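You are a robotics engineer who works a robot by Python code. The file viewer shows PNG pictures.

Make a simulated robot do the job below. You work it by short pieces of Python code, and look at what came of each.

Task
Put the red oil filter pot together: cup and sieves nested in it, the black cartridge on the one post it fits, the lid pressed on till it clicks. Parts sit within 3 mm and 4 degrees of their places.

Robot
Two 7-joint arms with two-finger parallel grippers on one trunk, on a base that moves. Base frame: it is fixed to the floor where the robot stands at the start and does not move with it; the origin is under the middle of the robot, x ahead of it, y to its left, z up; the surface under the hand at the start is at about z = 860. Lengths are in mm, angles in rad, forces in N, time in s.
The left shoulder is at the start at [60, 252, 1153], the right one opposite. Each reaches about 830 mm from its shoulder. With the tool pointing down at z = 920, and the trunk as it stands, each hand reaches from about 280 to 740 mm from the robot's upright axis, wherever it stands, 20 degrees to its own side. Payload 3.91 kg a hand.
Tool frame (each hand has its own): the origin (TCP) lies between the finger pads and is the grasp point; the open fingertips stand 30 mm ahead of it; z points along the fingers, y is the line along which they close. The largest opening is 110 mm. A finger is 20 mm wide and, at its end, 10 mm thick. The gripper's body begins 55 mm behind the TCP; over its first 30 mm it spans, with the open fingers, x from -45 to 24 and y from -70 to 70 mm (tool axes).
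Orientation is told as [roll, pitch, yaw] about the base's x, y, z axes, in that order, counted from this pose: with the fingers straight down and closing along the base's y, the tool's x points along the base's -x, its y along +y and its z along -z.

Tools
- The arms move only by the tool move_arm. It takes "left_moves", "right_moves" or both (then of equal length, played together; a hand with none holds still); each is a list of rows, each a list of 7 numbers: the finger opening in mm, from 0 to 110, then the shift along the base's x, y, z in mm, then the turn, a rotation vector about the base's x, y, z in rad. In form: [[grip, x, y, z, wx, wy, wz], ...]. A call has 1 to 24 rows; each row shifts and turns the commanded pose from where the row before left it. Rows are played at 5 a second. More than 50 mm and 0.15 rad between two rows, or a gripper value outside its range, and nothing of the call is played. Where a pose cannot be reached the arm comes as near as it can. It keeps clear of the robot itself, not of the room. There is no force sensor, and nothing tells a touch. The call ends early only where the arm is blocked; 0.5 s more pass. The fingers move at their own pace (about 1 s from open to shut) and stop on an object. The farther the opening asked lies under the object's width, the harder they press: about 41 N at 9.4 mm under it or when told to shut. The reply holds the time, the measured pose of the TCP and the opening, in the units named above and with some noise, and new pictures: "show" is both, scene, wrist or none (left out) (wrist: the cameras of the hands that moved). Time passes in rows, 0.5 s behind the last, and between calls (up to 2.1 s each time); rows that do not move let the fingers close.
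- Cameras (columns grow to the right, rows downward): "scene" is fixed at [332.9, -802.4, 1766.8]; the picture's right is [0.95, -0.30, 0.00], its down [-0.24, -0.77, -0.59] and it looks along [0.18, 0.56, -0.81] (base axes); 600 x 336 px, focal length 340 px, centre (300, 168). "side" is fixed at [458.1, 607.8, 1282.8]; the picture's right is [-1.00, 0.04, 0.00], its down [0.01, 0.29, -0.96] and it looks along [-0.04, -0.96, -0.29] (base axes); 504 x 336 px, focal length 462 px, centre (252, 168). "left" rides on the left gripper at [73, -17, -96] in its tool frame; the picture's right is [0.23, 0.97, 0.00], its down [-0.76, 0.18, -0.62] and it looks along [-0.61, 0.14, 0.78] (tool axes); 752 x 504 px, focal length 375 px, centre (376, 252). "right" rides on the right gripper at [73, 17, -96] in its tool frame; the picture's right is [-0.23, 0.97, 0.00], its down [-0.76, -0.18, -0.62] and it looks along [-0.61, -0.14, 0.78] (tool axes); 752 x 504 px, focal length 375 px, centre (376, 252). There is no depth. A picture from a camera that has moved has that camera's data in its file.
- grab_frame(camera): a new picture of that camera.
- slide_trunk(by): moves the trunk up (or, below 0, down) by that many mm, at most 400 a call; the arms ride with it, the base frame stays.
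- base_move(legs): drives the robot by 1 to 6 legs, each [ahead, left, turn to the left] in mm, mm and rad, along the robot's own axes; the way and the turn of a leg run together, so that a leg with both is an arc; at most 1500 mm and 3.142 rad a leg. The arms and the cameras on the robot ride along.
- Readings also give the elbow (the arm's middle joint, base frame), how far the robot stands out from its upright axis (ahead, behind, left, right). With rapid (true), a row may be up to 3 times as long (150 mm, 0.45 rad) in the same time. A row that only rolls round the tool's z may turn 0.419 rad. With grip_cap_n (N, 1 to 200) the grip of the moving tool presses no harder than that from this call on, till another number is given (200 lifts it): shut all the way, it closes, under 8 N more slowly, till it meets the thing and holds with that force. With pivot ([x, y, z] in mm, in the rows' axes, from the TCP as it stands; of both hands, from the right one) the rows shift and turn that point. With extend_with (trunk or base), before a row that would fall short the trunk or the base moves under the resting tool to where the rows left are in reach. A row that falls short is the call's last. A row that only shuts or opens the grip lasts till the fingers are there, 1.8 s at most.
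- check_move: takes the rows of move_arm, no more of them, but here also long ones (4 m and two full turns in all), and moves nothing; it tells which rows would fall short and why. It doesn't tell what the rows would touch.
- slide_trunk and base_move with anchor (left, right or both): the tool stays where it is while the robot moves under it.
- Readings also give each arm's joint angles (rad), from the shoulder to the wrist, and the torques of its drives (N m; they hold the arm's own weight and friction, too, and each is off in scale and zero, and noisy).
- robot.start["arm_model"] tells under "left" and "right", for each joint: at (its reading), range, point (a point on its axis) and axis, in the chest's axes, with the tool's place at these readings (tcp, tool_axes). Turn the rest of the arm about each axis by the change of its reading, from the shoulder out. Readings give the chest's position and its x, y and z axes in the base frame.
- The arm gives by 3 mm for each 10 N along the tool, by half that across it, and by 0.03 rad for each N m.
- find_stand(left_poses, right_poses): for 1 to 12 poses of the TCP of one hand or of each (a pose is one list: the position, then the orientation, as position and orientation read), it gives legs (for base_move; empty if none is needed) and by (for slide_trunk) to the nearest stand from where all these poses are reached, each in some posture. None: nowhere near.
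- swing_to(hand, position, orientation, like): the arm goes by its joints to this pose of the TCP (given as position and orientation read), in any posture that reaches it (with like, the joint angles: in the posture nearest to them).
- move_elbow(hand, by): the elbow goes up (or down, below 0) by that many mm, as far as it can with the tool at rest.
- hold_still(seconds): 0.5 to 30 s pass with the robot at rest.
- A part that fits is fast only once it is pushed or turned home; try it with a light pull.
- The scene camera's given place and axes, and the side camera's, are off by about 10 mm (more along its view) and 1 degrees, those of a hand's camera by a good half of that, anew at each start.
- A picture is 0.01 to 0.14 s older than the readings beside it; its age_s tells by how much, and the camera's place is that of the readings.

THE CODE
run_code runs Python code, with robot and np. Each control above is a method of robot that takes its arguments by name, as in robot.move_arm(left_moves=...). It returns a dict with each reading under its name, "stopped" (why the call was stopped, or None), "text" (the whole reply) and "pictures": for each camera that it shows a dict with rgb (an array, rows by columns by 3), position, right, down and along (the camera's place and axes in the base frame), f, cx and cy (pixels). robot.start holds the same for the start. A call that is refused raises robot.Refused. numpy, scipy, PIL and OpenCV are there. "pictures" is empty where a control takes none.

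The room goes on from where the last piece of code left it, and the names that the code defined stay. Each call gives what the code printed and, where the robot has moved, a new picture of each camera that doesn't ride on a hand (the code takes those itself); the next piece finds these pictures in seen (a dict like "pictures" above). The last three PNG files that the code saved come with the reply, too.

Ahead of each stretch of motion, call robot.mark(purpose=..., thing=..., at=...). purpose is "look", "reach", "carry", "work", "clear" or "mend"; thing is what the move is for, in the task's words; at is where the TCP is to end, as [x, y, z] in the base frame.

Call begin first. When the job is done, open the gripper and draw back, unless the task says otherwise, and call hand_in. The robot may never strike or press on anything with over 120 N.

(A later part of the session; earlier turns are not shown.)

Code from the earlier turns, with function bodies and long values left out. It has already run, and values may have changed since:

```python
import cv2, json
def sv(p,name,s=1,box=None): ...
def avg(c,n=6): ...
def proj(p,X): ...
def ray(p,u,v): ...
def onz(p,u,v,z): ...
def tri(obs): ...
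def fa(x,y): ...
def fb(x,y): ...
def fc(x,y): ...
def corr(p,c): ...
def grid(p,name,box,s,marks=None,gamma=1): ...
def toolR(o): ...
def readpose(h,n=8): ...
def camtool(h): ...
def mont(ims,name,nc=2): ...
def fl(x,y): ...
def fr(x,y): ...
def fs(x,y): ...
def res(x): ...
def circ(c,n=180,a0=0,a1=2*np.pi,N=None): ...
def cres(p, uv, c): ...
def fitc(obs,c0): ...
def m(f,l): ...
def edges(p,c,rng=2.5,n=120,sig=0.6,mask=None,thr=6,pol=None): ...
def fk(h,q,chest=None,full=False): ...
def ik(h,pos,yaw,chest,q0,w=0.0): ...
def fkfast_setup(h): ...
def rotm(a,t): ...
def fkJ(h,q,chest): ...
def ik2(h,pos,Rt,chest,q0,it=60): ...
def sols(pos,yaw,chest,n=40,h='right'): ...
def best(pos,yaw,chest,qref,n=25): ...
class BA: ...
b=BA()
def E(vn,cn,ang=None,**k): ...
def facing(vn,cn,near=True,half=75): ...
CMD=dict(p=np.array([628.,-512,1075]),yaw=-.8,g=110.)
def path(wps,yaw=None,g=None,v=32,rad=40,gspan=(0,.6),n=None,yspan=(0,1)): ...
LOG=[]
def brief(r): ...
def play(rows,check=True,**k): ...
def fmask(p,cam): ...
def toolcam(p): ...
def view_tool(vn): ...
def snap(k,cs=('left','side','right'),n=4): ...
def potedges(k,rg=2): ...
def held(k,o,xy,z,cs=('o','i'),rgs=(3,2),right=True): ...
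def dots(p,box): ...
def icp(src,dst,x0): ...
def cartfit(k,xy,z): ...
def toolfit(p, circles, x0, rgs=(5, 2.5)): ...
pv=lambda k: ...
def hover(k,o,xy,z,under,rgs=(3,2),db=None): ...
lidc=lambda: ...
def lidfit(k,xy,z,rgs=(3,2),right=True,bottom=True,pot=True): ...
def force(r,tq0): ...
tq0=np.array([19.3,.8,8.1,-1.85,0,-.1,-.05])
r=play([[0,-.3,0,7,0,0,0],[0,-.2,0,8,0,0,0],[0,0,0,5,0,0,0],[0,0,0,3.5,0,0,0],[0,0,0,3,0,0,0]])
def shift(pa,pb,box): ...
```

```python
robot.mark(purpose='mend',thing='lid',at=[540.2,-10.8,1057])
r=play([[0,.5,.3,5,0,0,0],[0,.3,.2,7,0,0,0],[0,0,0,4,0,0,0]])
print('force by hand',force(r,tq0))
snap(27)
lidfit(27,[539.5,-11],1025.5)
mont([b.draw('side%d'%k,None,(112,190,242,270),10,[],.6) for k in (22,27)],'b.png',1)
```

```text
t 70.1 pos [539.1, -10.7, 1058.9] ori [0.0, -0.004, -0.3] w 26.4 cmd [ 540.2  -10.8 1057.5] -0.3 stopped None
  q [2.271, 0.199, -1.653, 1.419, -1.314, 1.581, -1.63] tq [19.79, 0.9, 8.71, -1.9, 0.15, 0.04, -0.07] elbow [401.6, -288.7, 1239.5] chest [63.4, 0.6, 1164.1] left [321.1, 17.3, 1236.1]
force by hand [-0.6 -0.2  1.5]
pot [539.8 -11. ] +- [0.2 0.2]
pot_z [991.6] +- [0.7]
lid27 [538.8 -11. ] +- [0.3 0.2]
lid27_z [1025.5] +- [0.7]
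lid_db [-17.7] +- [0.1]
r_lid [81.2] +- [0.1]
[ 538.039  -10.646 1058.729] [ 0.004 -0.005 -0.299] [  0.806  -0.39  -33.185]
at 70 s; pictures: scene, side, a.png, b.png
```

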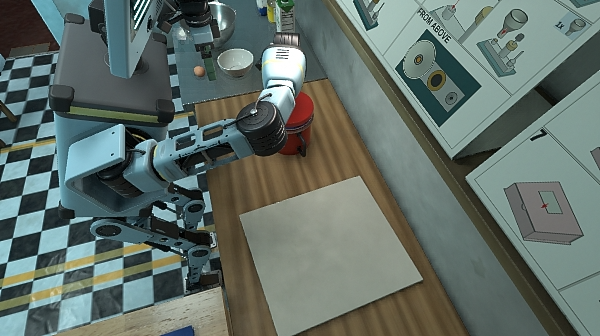

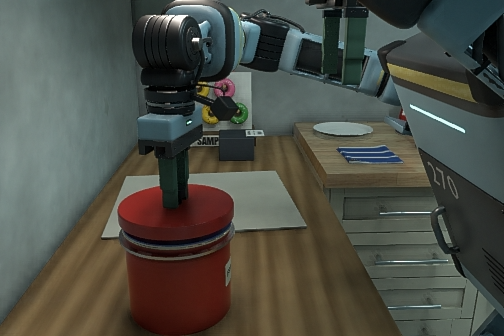

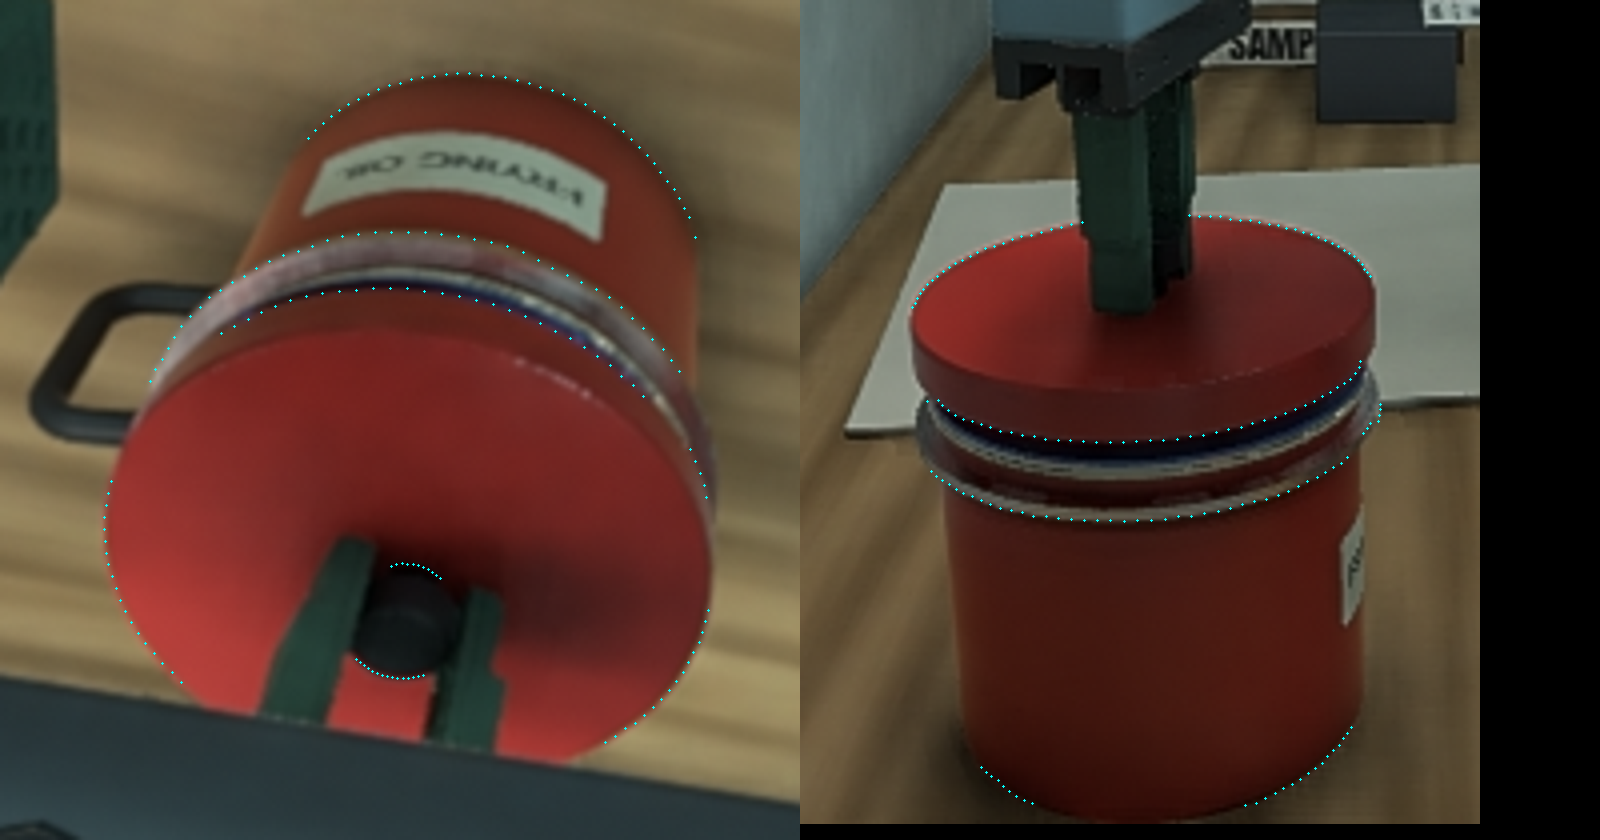

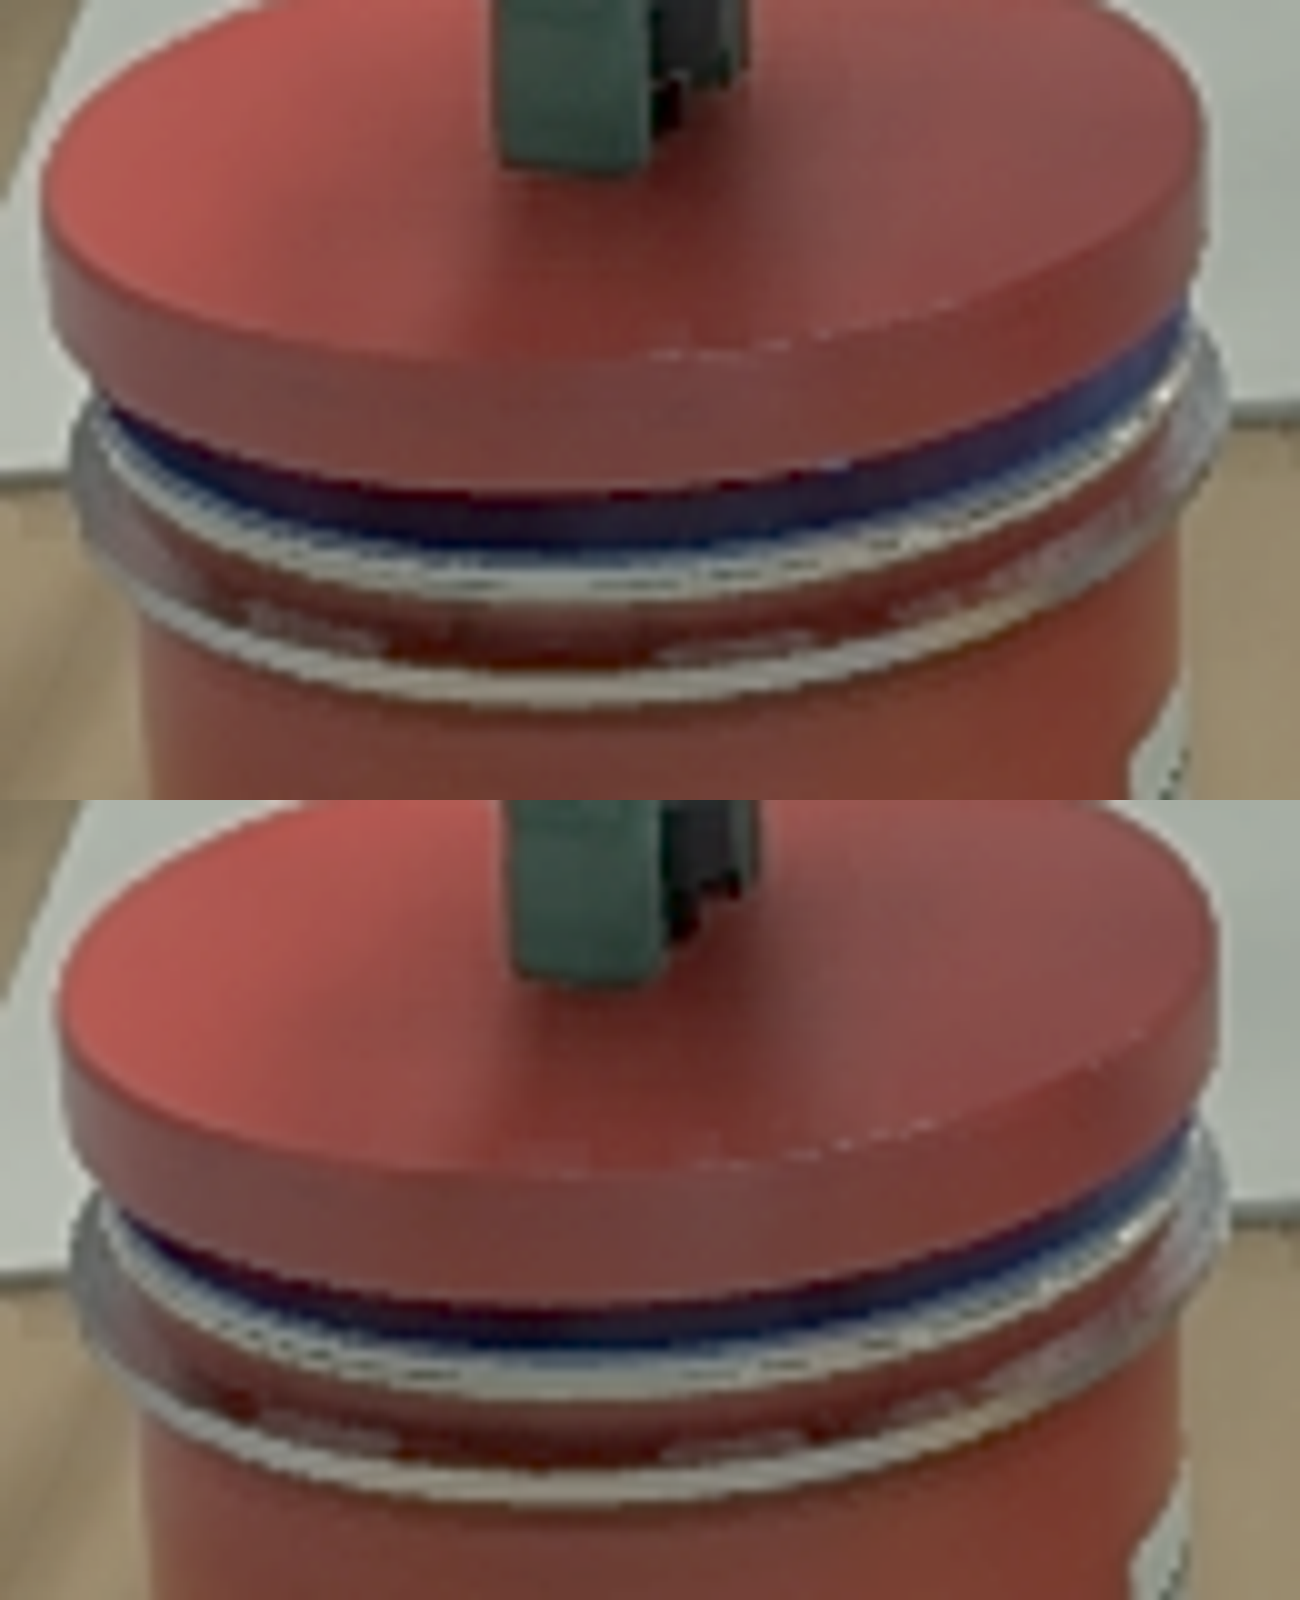

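```python
def potedges(k,rg=2):
    for vn in ['left%s'%k,'side%s'%k]:
        E(vn,POT+'_b',ang=facing(vn,POT+'_b',True,65),rng=rg,pol=[0,1,0],thr=3)
        E(vn,POT+'_band',ang=facing(vn,POT+'_band',True,75),rng=rg,pol=[.3,-.3,-1])
def newpot(n):
    global POT
    POT=n; b.add(n,b.par['pot']['v'],10); b.defc(n+'_b',n,'pot_z+pot_db','r_pot_b'); b.defc(n+'_band',n,'pot_z+band_d','r_band')
newpot('potB')
b.eobs=[o for o in b.eobs if not(o[0][-2:] in('26','27') and o[1] in('pot_b','band'))]
potedges(26);potedges(27);b.solve(3)
b.show('pot','potB','lid27','v_left27')
def warpshift(ka,kb,box,cam):
    return shift(b.views[cam+str(ka)][1],b.views[cam+str(kb)][1],box)
for k in (23,24,25,26,27):
    print(k,'left label',warpshift(22,k,(270,155,360,186),'left'),'left table',warpshift(22,k,(380,40,500,140),'left'),'side bottom',warpshift(22,k,(125,285,235,335),'side'))
```

```text
pot [539.9 -11. ] +- [0.2 0.2]
potB [539.6 -11.4] +- [0.3 0.2]
lid27 [538.8 -11.5] +- [0.3 0.3]
v_left27 [-0.     0.002 -0.     0.452  0.48  -0.228] +- [0.001 0.001 0.002 0.476 0.387 0.33 ]
23 left label (0.997, array([-0.188,  0.023], dtype=float32)) left table (0.911, array([-0.4  , -0.041], dtype=float32)) side bottom (0.997, array([ 0.065, -0.022], dtype=float32))
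24 left label (0.992, array([-0.419,  1.023], dtype=float32)) left table (0.976, array([-1.029,  0.967], dtype=float32)) side bottom (0.995, array([ 0.046, -0.006], dtype=float32))
25 left label (0.992, array([-0.356,  1.093], dtype=float32)) left table (0.959, array([-0.942,  1.16 ], dtype=float32)) side bottom (0.996, array([ 0.01, -0.02], dtype=float32))
26 left label (0.982, array([-0.295, -0.398], dtype=float32)) left table (0.866, array([-0.39 , -0.175], dtype=float32)) side bottom (0.985, array([ 0.17 , -0.191], dtype=float32))
27 left label (0.984, array([-0.494, -0.252], dtype=float32)) left table (0.954, array([-0.302, -0.083], dtype=float32)) side bottom (0.989, array([ 0.139, -0.165], dtype=float32))
at 70 s; pictures: none, as the robot has not moved
```

```python
robot.mark(purpose='work',thing='lid',at=[540.2,-11.1,1034])
rows=[[0,.2,-.2,-4,0,0,0],[0,0,-.1,-5,0,0,0],[0,0,0,-6,0,0,0],[0,0,0,-5,0,0,0],[0,0,0,-4,0,0,0]]+[[0,0,0,-d,0,0,0] for d in (4,5,5,5,4,4,3)]
r=play(rows)
print('force by hand',force(r,tq0))
snap(28)
b.par['v_left28']['s'][3:]=1.5
newpot('potC')
lidfit(28,[539.6,-11.3],1001,bottom=False,rgs=(3,2)); b.show('potC','lid25_z')
mont([b.draw('side%d'%k,None,(112,205,242,270),10,[],.6) for k in (25,28)],'b.png',1)
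```

```text
t 73.1 pos [542.7, -11.3, 1035.0] ori [0.004, -0.009, -0.303] w 26.4 cmd [ 540.4  -11.1 1003.5] -0.3 stopped stopped in row 12 (right hand): the arm was blocked; the commanded pose is now the measured one
  q [2.25, 0.199, -1.686, 1.428, -1.339, 1.534, -1.627] tq [17.34, -0.45, 6.87, -1.38, 0.06, -0.16, -0.11] elbow [406.2, -286.1, 1225.1] chest [64.1, 0.8, 1161.1] left [321.3, 17.2, 1235.5]
clock: 73.1
left_position: [321.3, 17.2, 1235.5]
left_orientation: [-0.003, -0.002, 0.001]
left_width: 110.2
left_joint angles: [2.559, 0.257, -1.237, 1.854, -0.909, 1.82, -1.365]
left_joint torques: [14.06, 0.18, 5.27, -4.63, 0.08, 0.05, -0.11]
left_elbow: [358.4, 308.4, 1335.2]
right_position: [542.7, -11.3, 1035.0]
right_orientation: [0.004, -0.009, -0.303]
right_width: 26.4
right_joint angles: [2.25, 0.199, -1.686, 1.428, -1.339, 1.534, -1.627]
right_joint torques: [17.34, -0.45, 6.87, -1.38, 0.06, -0.16, -0.11]
right_elbow: [406.2, -286.1, 1225.1]
right joints allow a turn about the tool's z of: [5.061, -1.396]
trunk travel left (down, up): [-416.0, 99.0]
robot x, y, heading: [22.5, 1.2, -0.001]
stands out: [568.0, 285.0, 371.0, 354.0]
chest position: [64.1, 0.8, 1161.1]
chest axes: [[0.9042, 0.0003, -0.4271], [-0.0003, 1.0, 0.0], [0.4271, 0.0002, 0.9042]]
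stopped in row 12 (right hand): the arm was blocked; the commanded pose is now the measured one
force by hand [-0.2  1.7 -4.5]
pot [539.8 -11. ] +- [0.2 0.2]
pot_z [991.6] +- [0.7]
lid28 [543.5 -10.4] +- [0.3 0.3]
lid28_z [1001.3] +- [0.7]
lid_db [-17.7] +- [0.1]
r_lid [81.2] +- [0.1]
[ 542.571   -9.976 1034.462] [ 0.004 -0.009 -0.3  ] [  0.929  -0.392 -33.121]
potC [540.7 -11.2] +- [0.3 0.2]
lid25_z [1001.5] +- [0.7]
at 73 s; pictures: scene, side, a.png, b.png
```

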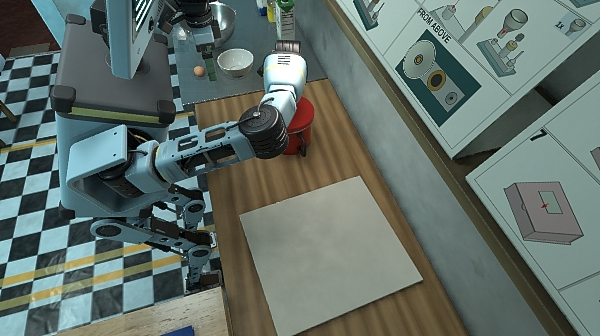

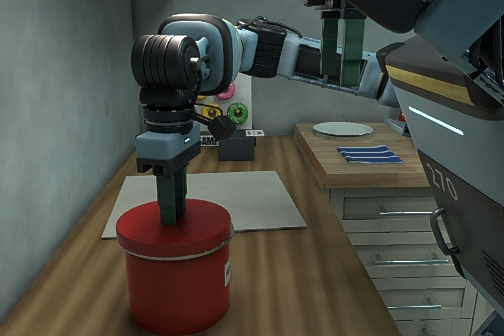

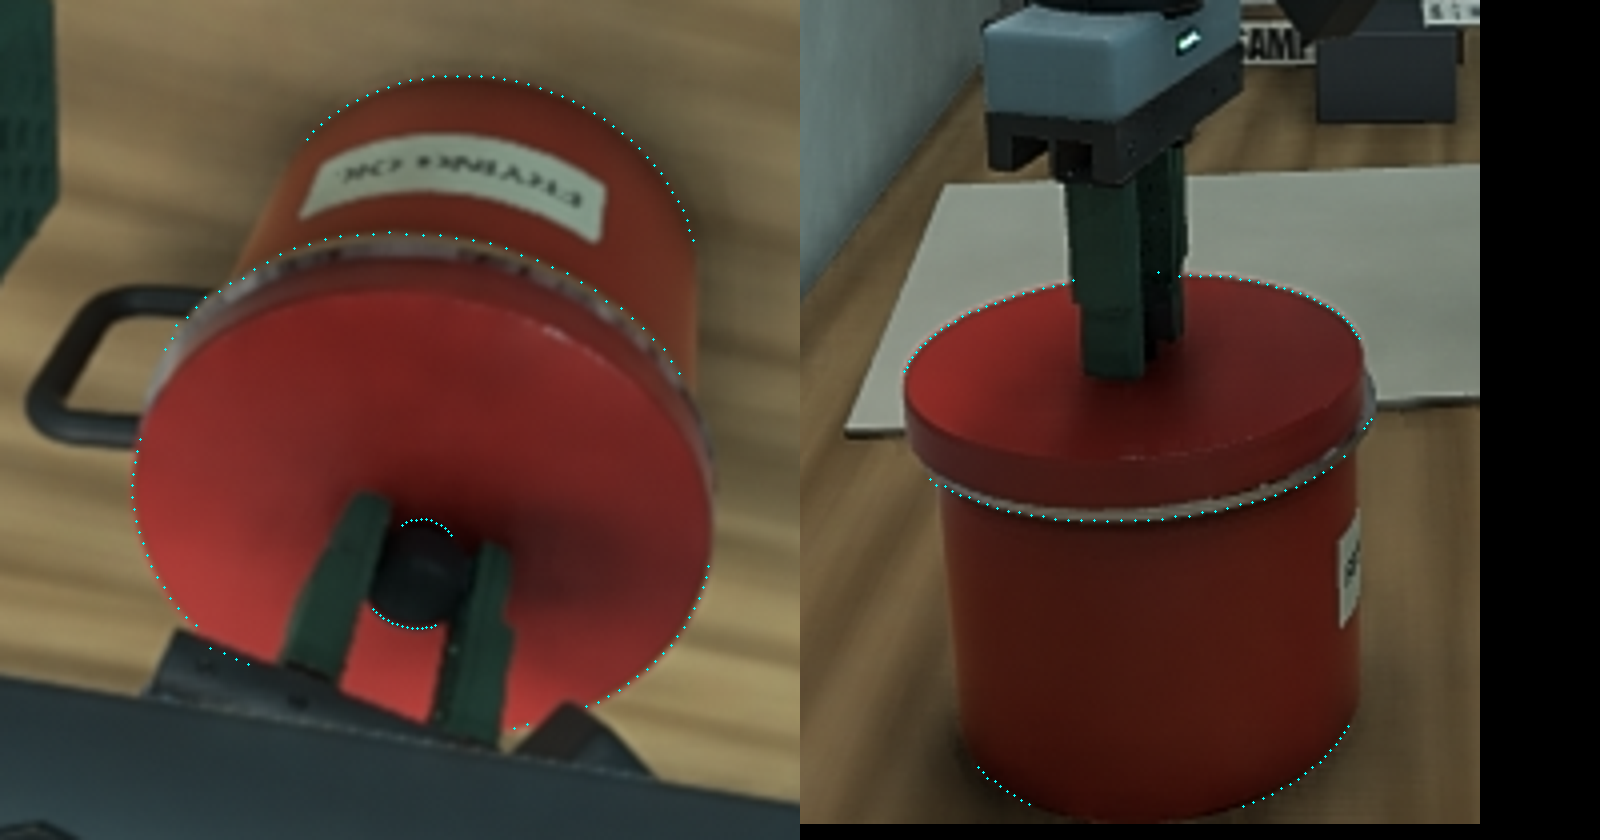

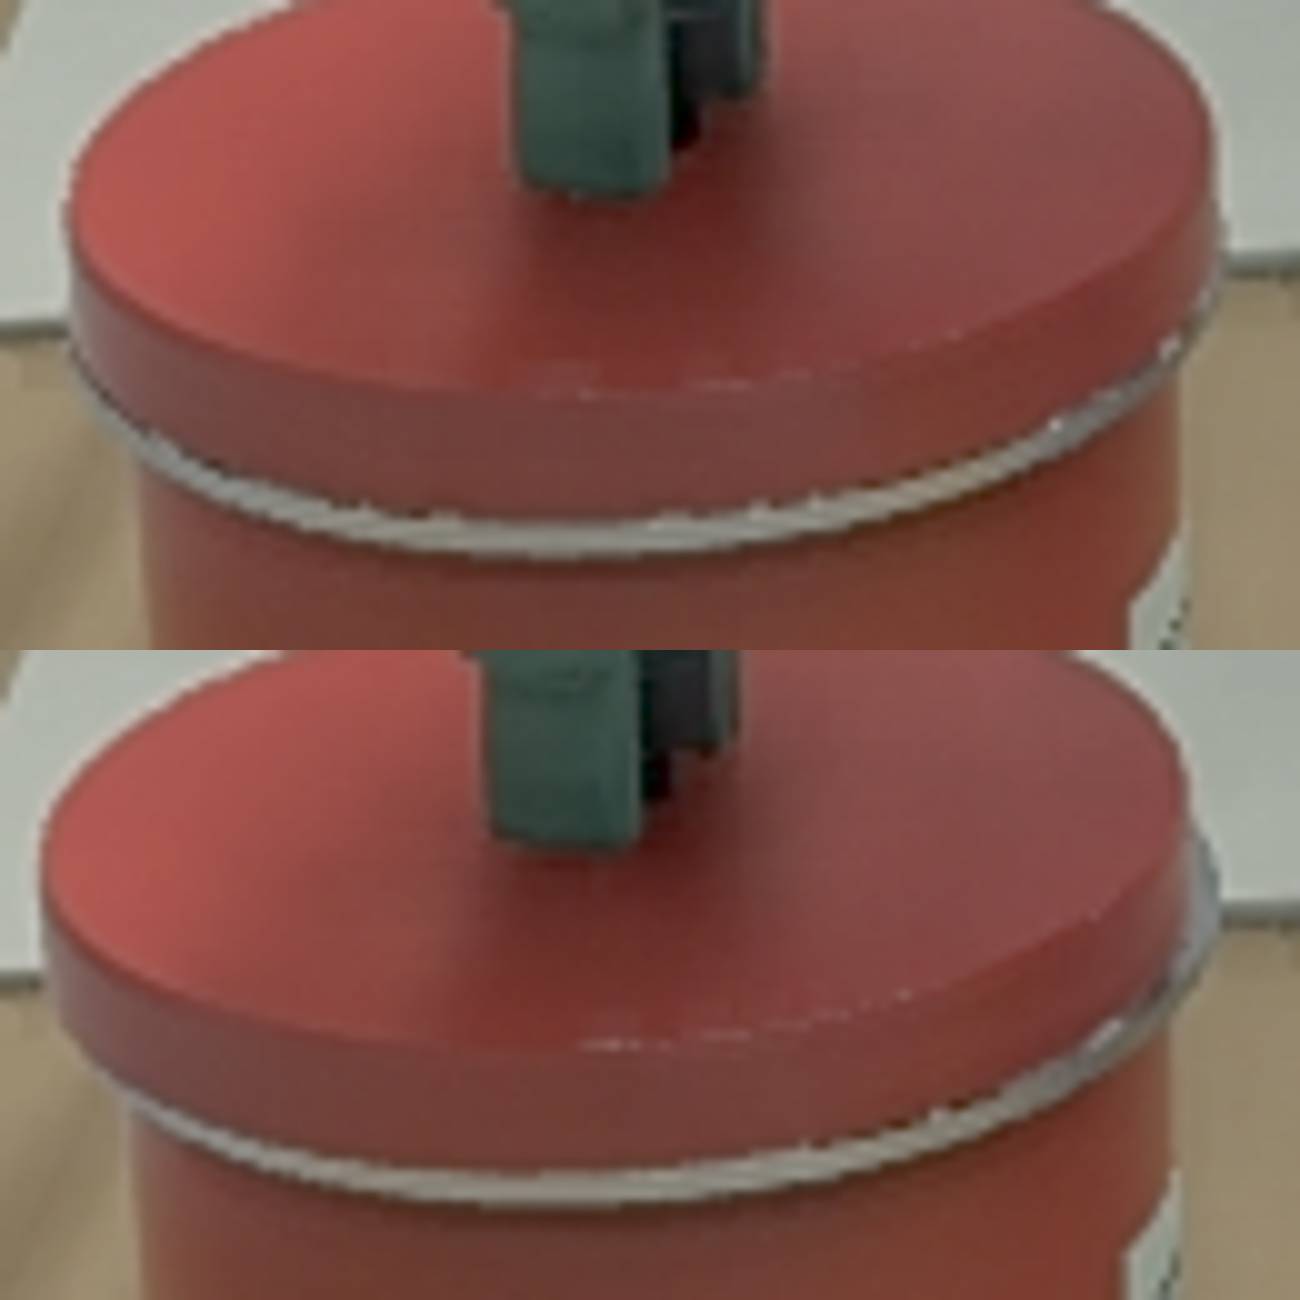

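```python
CMD['p']=np.array([542.7,-11.0,1032.5]); CMD['yaw']=-.303
robot.mark(purpose='mend',thing='lid',at=[540.2,-11.6,1034])
r=play([[0,-1.2,-.3,0,-.002,.0045,.0015],[0,-1.2,-.3,0,-.002,.0045,.0015]])
print('force by hand',force(r,tq0))
snap(29)
b.par['v_left29']['s'][3:]=1.5
newpot('potD')
lidfit(29,[541,-11],1001.3,bottom=False,rgs=(3,2)); b.show('potC','potD')
mont([b.draw('side%d'%k,None,(112,205,242,270),10,[],.6) for k in (28,29)],'b.png',1)
```

```text
t 73.8 pos [540.2, -11.3, 1034.8] ori [0.003, -0.005, -0.302] w 26.4 cmd [ 540.3  -11.6 1032.5] -0.3 stopped None
  q [2.246, 0.202, -1.684, 1.435, -1.337, 1.536, -1.625] tq [18.38, 0.87, 7.37, -0.77, 0.37, 0.18, 0.0] elbow [404.6, -289.7, 1227.3] chest [63.9, -0.5, 1161.4] left [320.7, 16.7, 1236.2]
force by hand [-3.2 -1.8 -1.3]
pot [539.8 -11. ] +- [0.2 0.2]
pot_z [991.6] +- [0.7]
lid29 [541.2 -10.9] +- [0.3 0.3]
lid29_z [1001.3] +- [0.7]
lid_db [-17.7] +- [0.1]
r_lid [81.2] +- [0.1]
[ 540.297  -10.544 1034.482] [ 0.003 -0.006 -0.3  ] [  0.874  -0.366 -33.147]
potC [540.6 -11.2] +- [0.3 0.2]
potD [540.5 -11.2] +- [0.3 0.2]
at 74 s; pictures: scene, side, a.png, b.png
```

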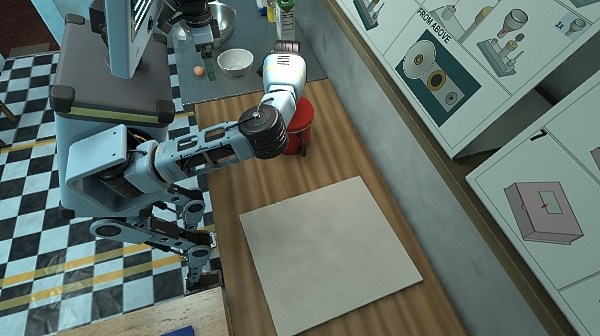

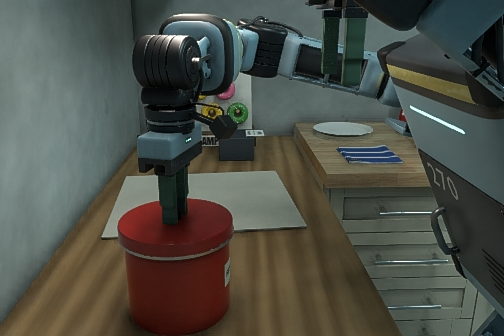

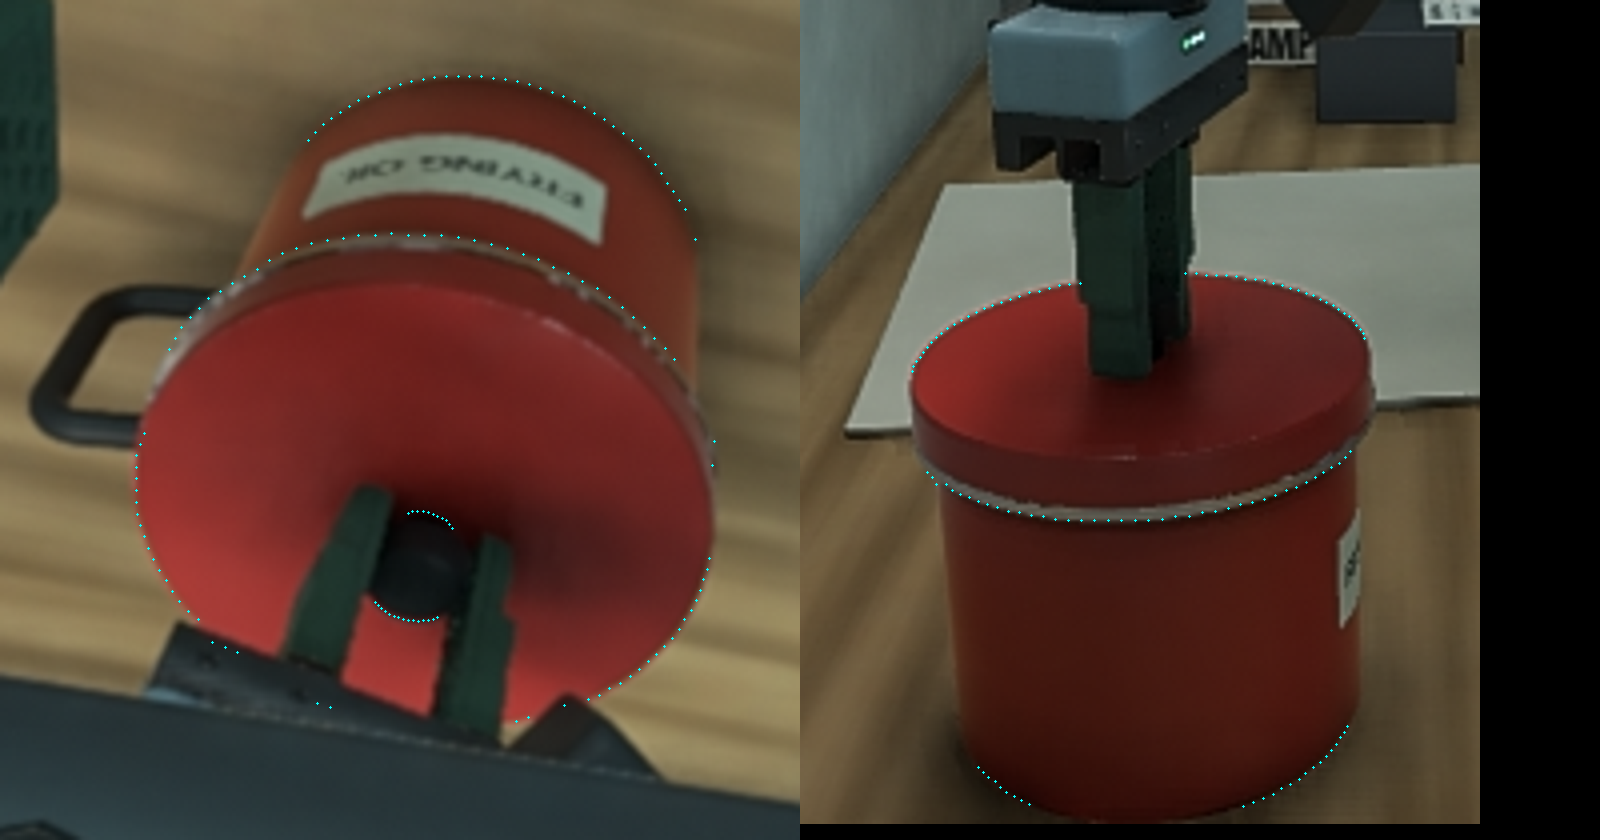

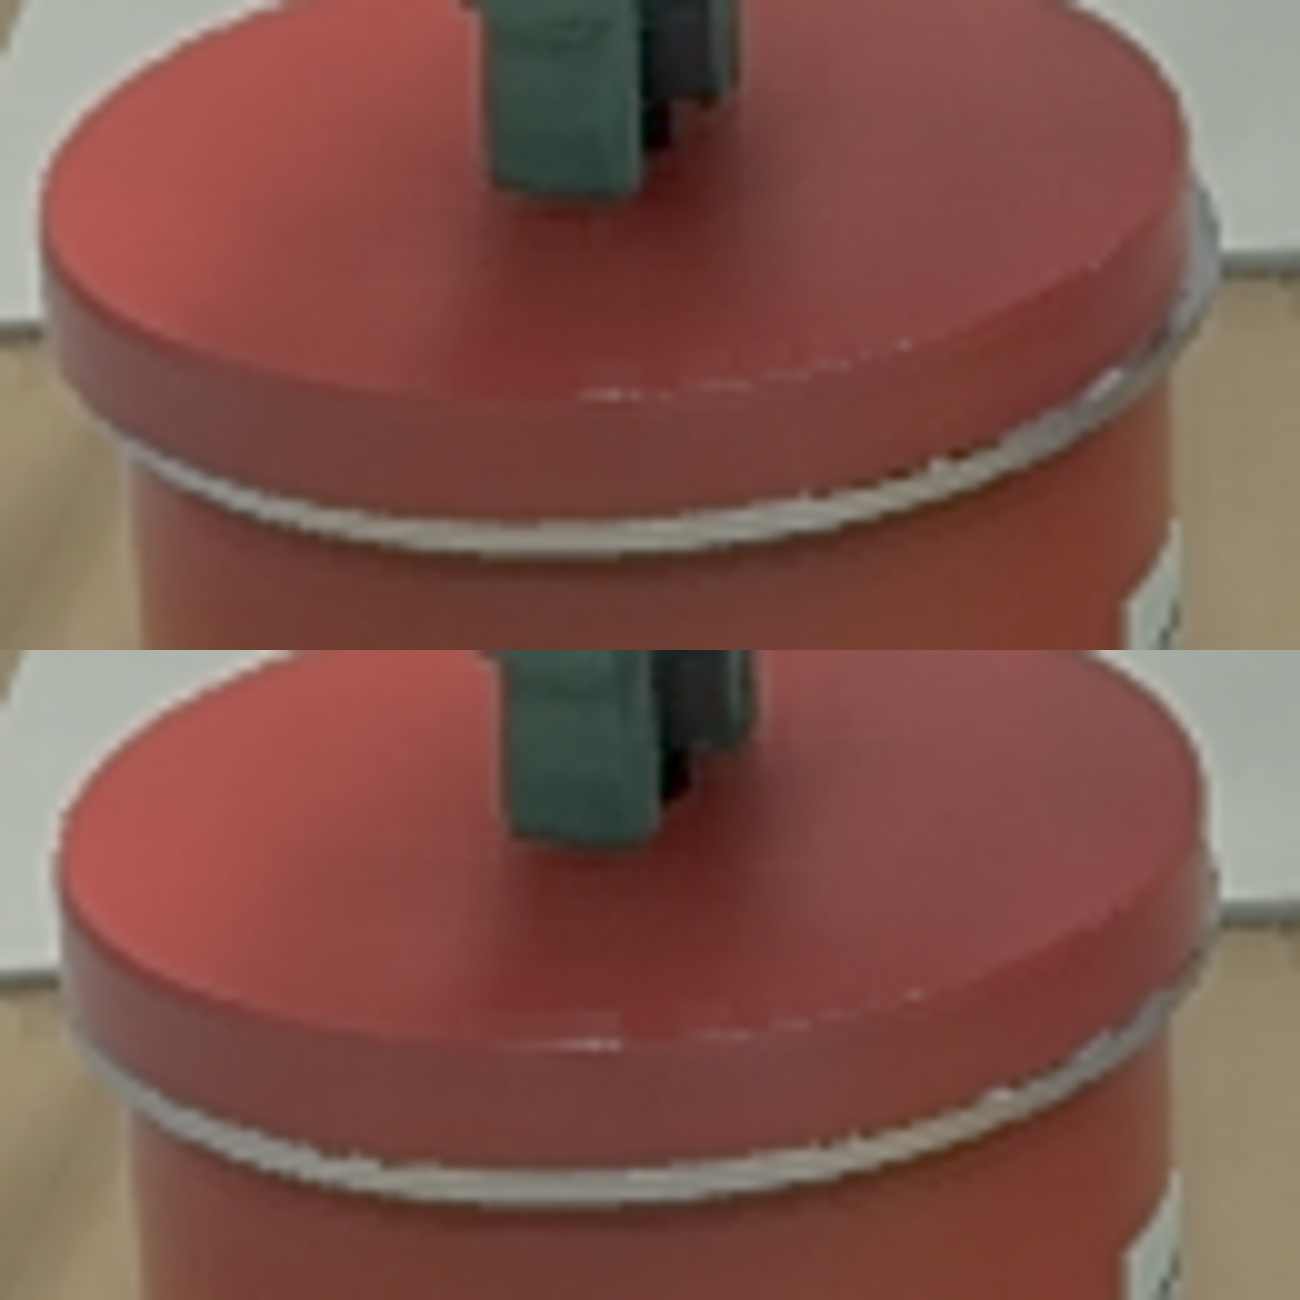

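```python
def quick(k,ref=29):
    snap(k,n=4)
    S_='side%s'%k
    a=b.views['side%s'%ref][1]; c=b.views[S_][1]
    print('  side px shifts: lid far edge',shift(a,c,(195,193,232,214)),'lid left',shift(a,c,(112,200,150,222)),'pot label',shift(a,c,(214,262,240,296)),'pot bottom',shift(a,c,(125,285,235,335)))
robot.mark(purpose='work',thing='lid',at=[540,-11.6,1036])
r=play([[0,-.3,0,1.5,0,0,0],[0,0,0,1.5,0,0,0]])
print('force by hand',force(r,tq0))
quick(30)
mont([b.draw('side%d'%k,None,(112,205,242,270),10,[],.6) for k in (29,30)],'b.png',1)
```

```text
t 74.8 pos [539.8, -10.9, 1036.0] ori [0.003, -0.001, -0.302] w 26.4 cmd [ 540.   -11.6 1035.5] -0.3 stopped None
  q [2.248, 0.202, -1.682, 1.435, -1.333, 1.538, -1.623] tq [19.2, 0.15, 7.63, -1.36, 0.12, -0.02, 0.0] elbow [406.2, -289.4, 1228.8] chest [63.8, -0.5, 1161.4] left [320.8, 16.8, 1236.0]
force by hand [-1.3  0.2 -0.6]
  side px shifts: lid far edge (0.996, array([ 0.804, -0.897], dtype=float32)) lid left (0.985, array([ 0.637, -1.062], dtype=float32)) pot label (0.999, array([ 0.015, -0.011], dtype=float32)) pot bottom (0.998, array([0.011, 0.022], dtype=float32))
at 75 s; pictures: scene, side, b.png
```

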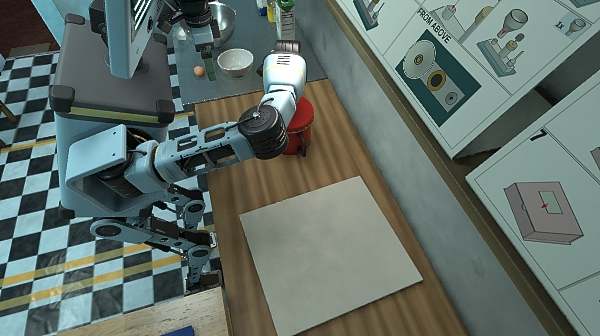

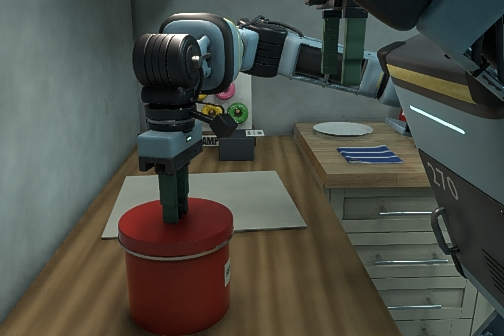

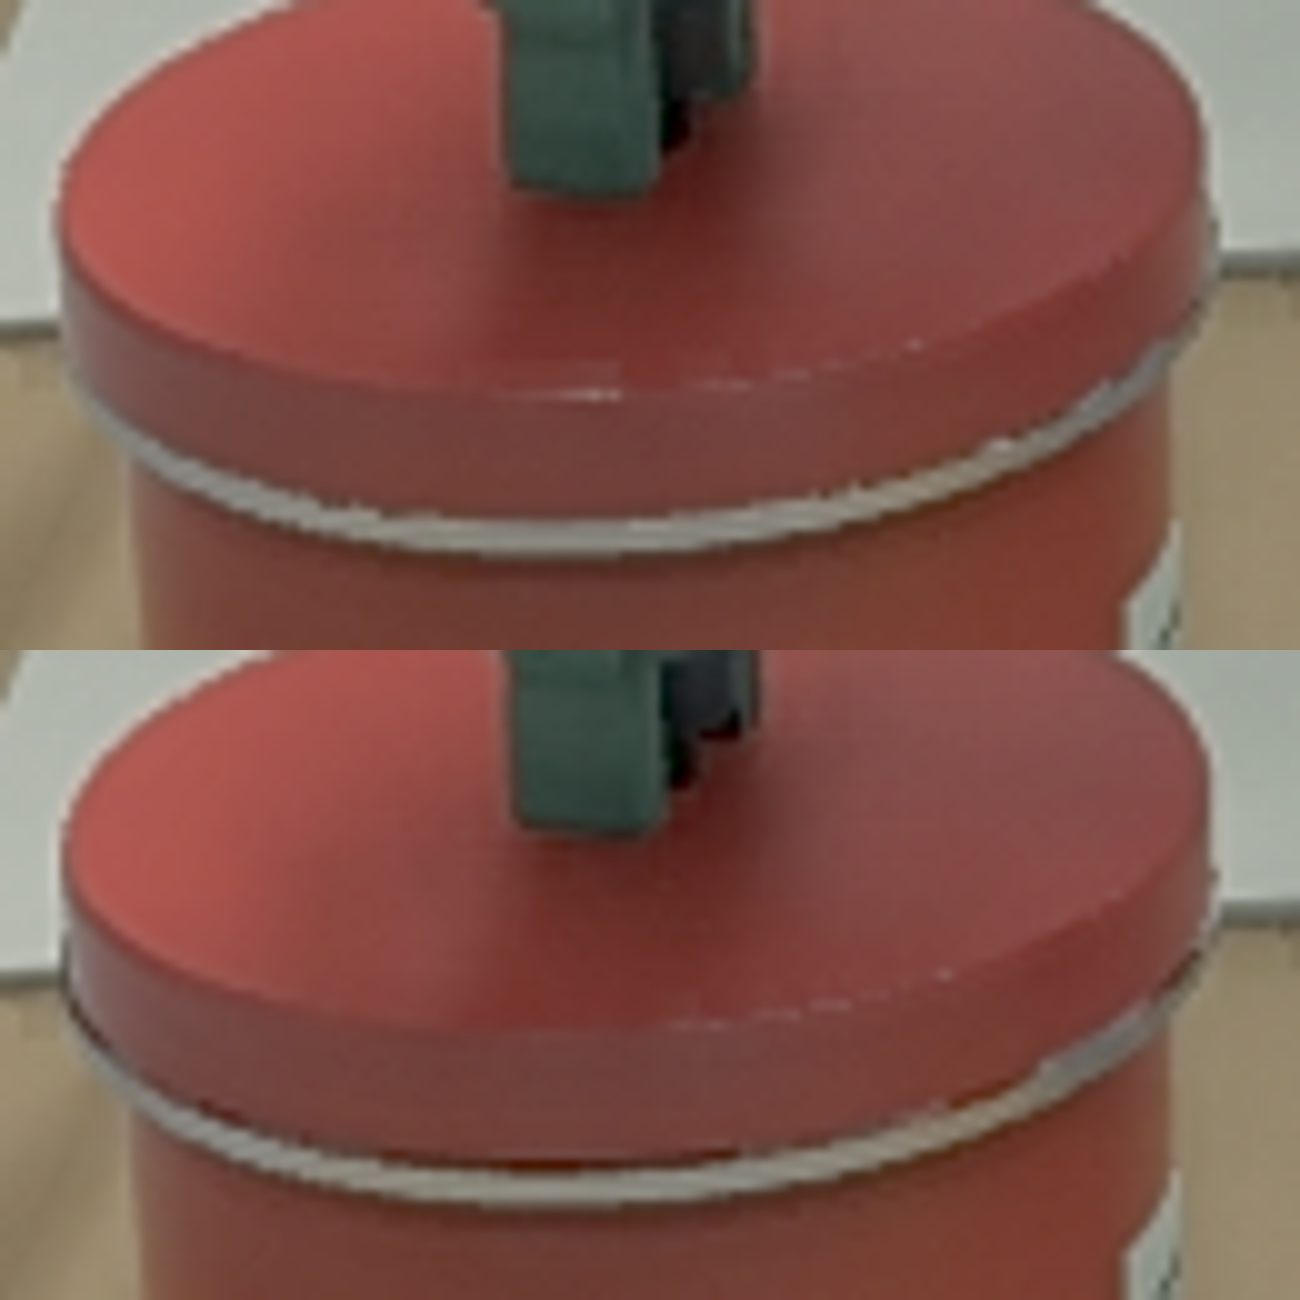

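```python
robot.mark(purpose='mend',thing='lid',at=[540.3,-11.6,1082])
rows=[[0,0,0,5,-.001,0,0],[0,0,0,10,-.001,0,0],[0,0,0,15,0,0,0],[0,.3,0,11,0,0,0],[0,0,0,5,0,0,0]]
r=play(rows)
print('force by hand',force(r,tq0)); tqfree=[np.array(r['right_joint torques'])]
snap(31)
newpot('potE')
lidfit(31,[540,-11.3],r['right_position'][2]-33.3,bottom=[-1,0,.6]); b.show('potE')
mont([b.draw('side31',None,(105,150,250,270),8,[],.6),b.draw('left31',None,(200,150,400,300),6,[],.7)],'b.png',1)
```

```text
t 76.0 pos [538.4, -10.5, 1080.4] ori [-0.006, -0.003, -0.301] w 26.4 cmd [ 540.3  -11.6 1081.5] -0.3 stopped None
  q [2.309, 0.187, -1.635, 1.388, -1.283, 1.621, -1.641] tq [19.11, 0.98, 7.94, -1.96, 0.07, 0.01, -0.02] elbow [401.7, -285.4, 1250.8] chest [63.9, -0.6, 1161.4] left [320.9, 16.7, 1235.8]
force by hand [ 0.  -0.5 -0.3]
pot [539.8 -11. ] +- [0.2 0.2]
pot_z [991.6] +- [0.7]
lid31 [538.3 -10.8] +- [0.3 0.3]
lid31_z [1047.4] +- [0.7]
lid_db [-17.7] +- [0.1]
r_lid [81.2] +- [0.1]
[ 537.626  -10.284 1080.538] [ 0.    -0.002 -0.302] [  0.716  -0.486 -33.124]
potE [540.5 -11.3] +- [0.3 0.2]
at 76 s; pictures: scene, side, a.png, b.png
```

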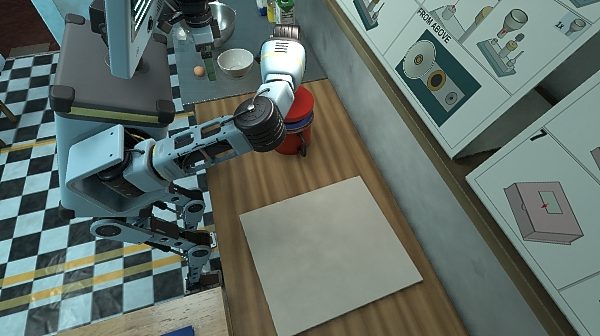

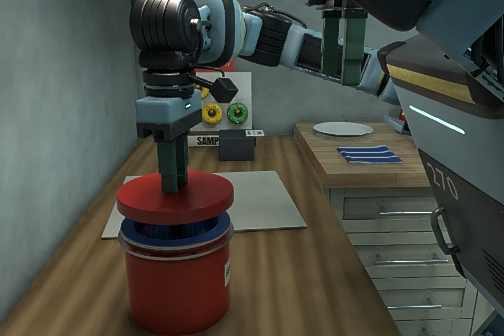

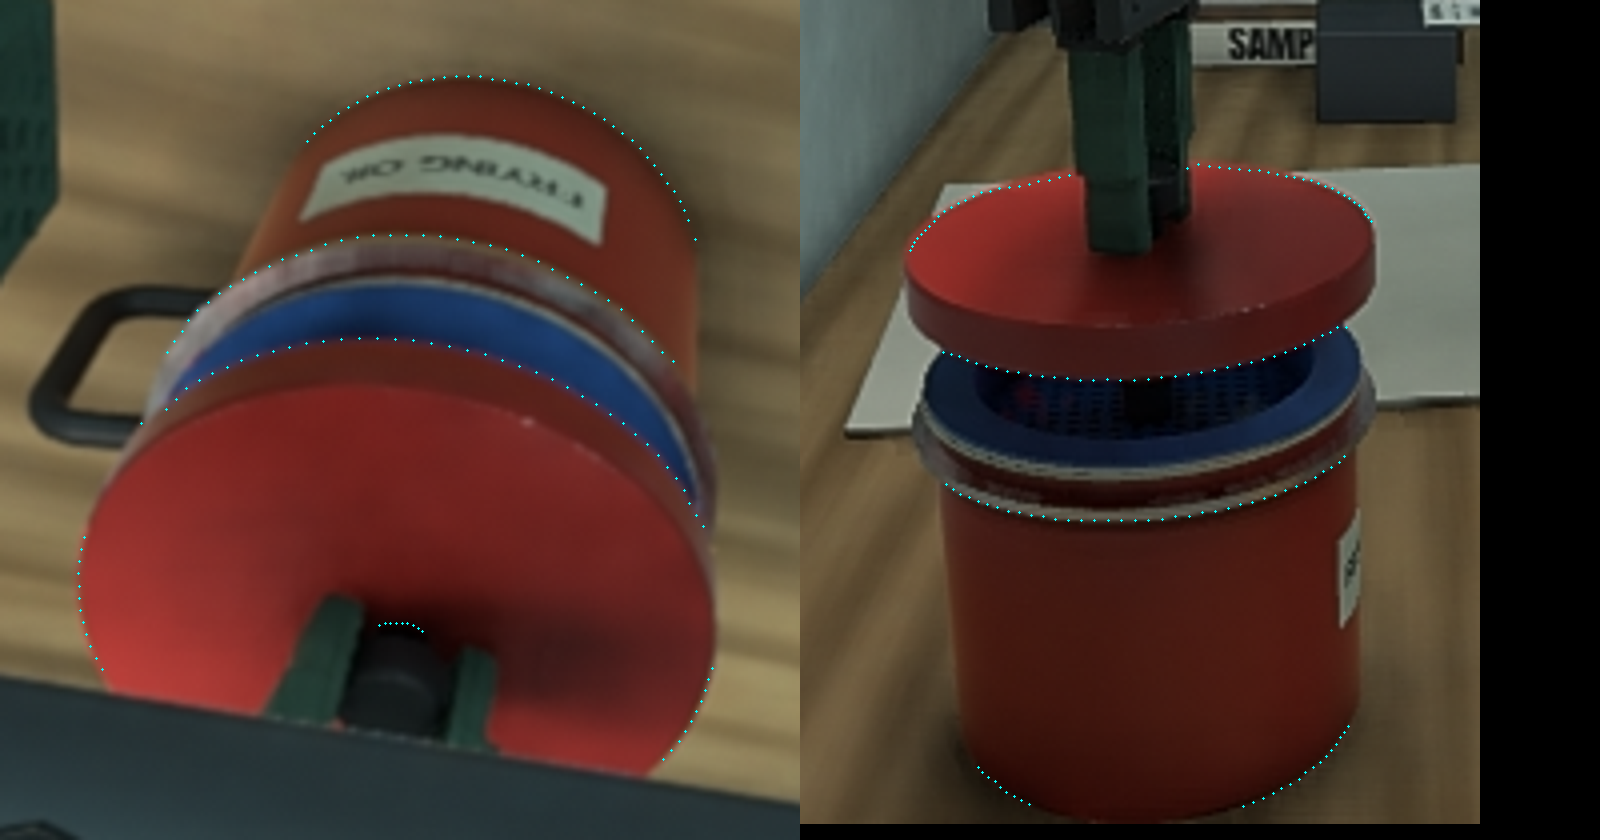

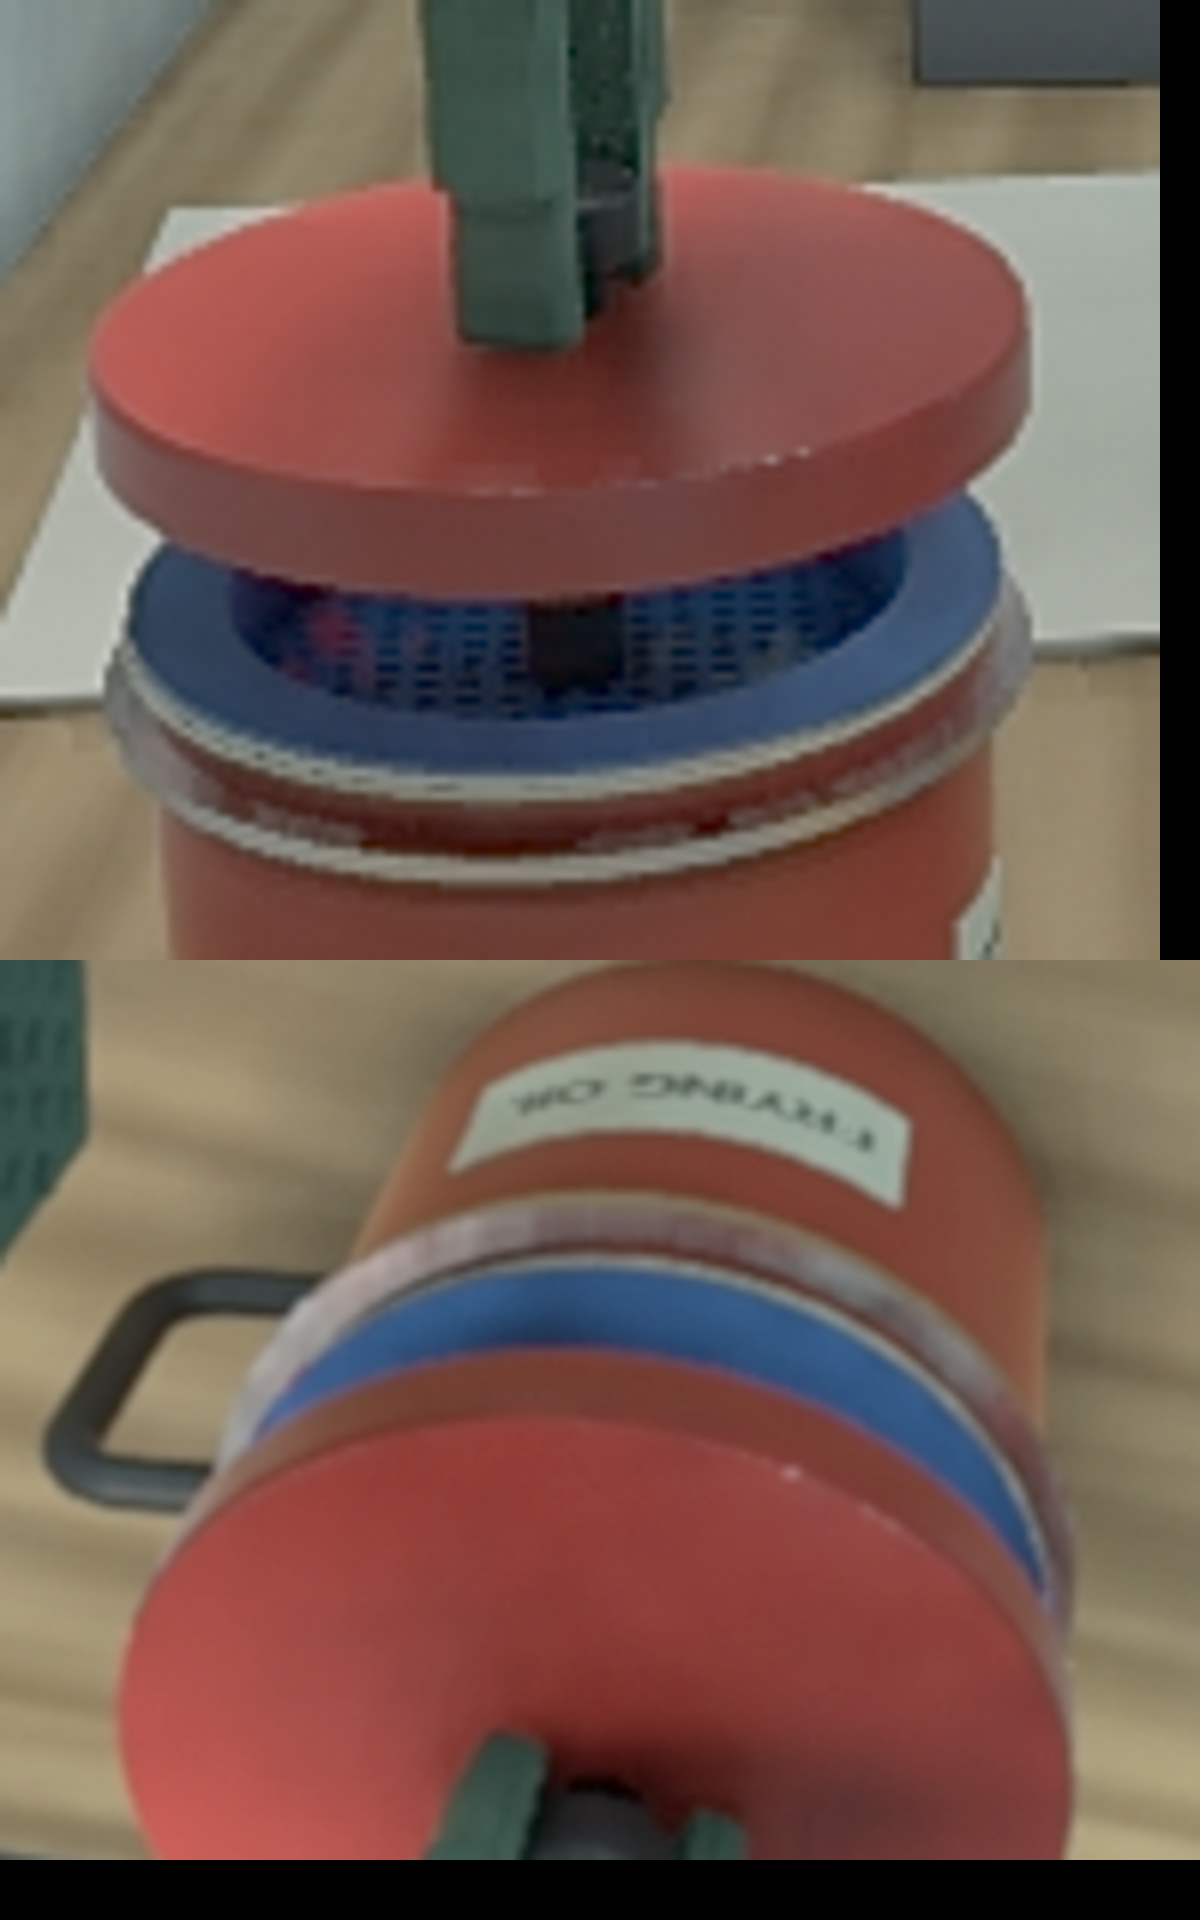

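```python
robot.mark(purpose='mend',thing='lid',at=[541,-11.7,1053.5])
r=play([[0,.5,-.1,-6,.001,0,0],[0,.3,0,-11,.001,0,0],[0,0,0,-7,0,0,0],[0,0,0,-4,0,0,0]])
tqfree.append(np.array(r['right_joint torques']))
snap(32)
lidfit(32,[540,-11.3],r['right_position'][2]-33.3,bottom=False); b.show('potE')
```

```text
t 77.2 pos [540.3, -10.5, 1055.4] ori [-0.007, -0.001, -0.302] w 26.4 cmd [ 541.1  -11.7 1053.5] -0.3 stopped None
  q [2.267, 0.194, -1.658, 1.41, -1.318, 1.583, -1.634] tq [19.99, 1.04, 8.78, -1.85, 0.12, -0.03, -0.09] elbow [403.8, -286.1, 1234.1] chest [64.0, -0.6, 1161.4] left [321.0, 16.7, 1235.8]
pot [539.7 -11. ] +- [0.2 0.2]
pot_z [991.7] +- [0.7]
lid32 [540.3 -11.5] +- [0.3 0.3]
lid32_z [1021.3] +- [0.7]
lid_db [-17.8] +- [0.1]
r_lid [81.2] +- [0.1]
[ 539.723  -11.053 1054.32 ] [ 0.001 -0.002 -0.302] [  0.616  -0.457 -32.989]
potE [540.5 -11.3] +- [0.3 0.2]
at 77 s; pictures: scene, side, a.png
```

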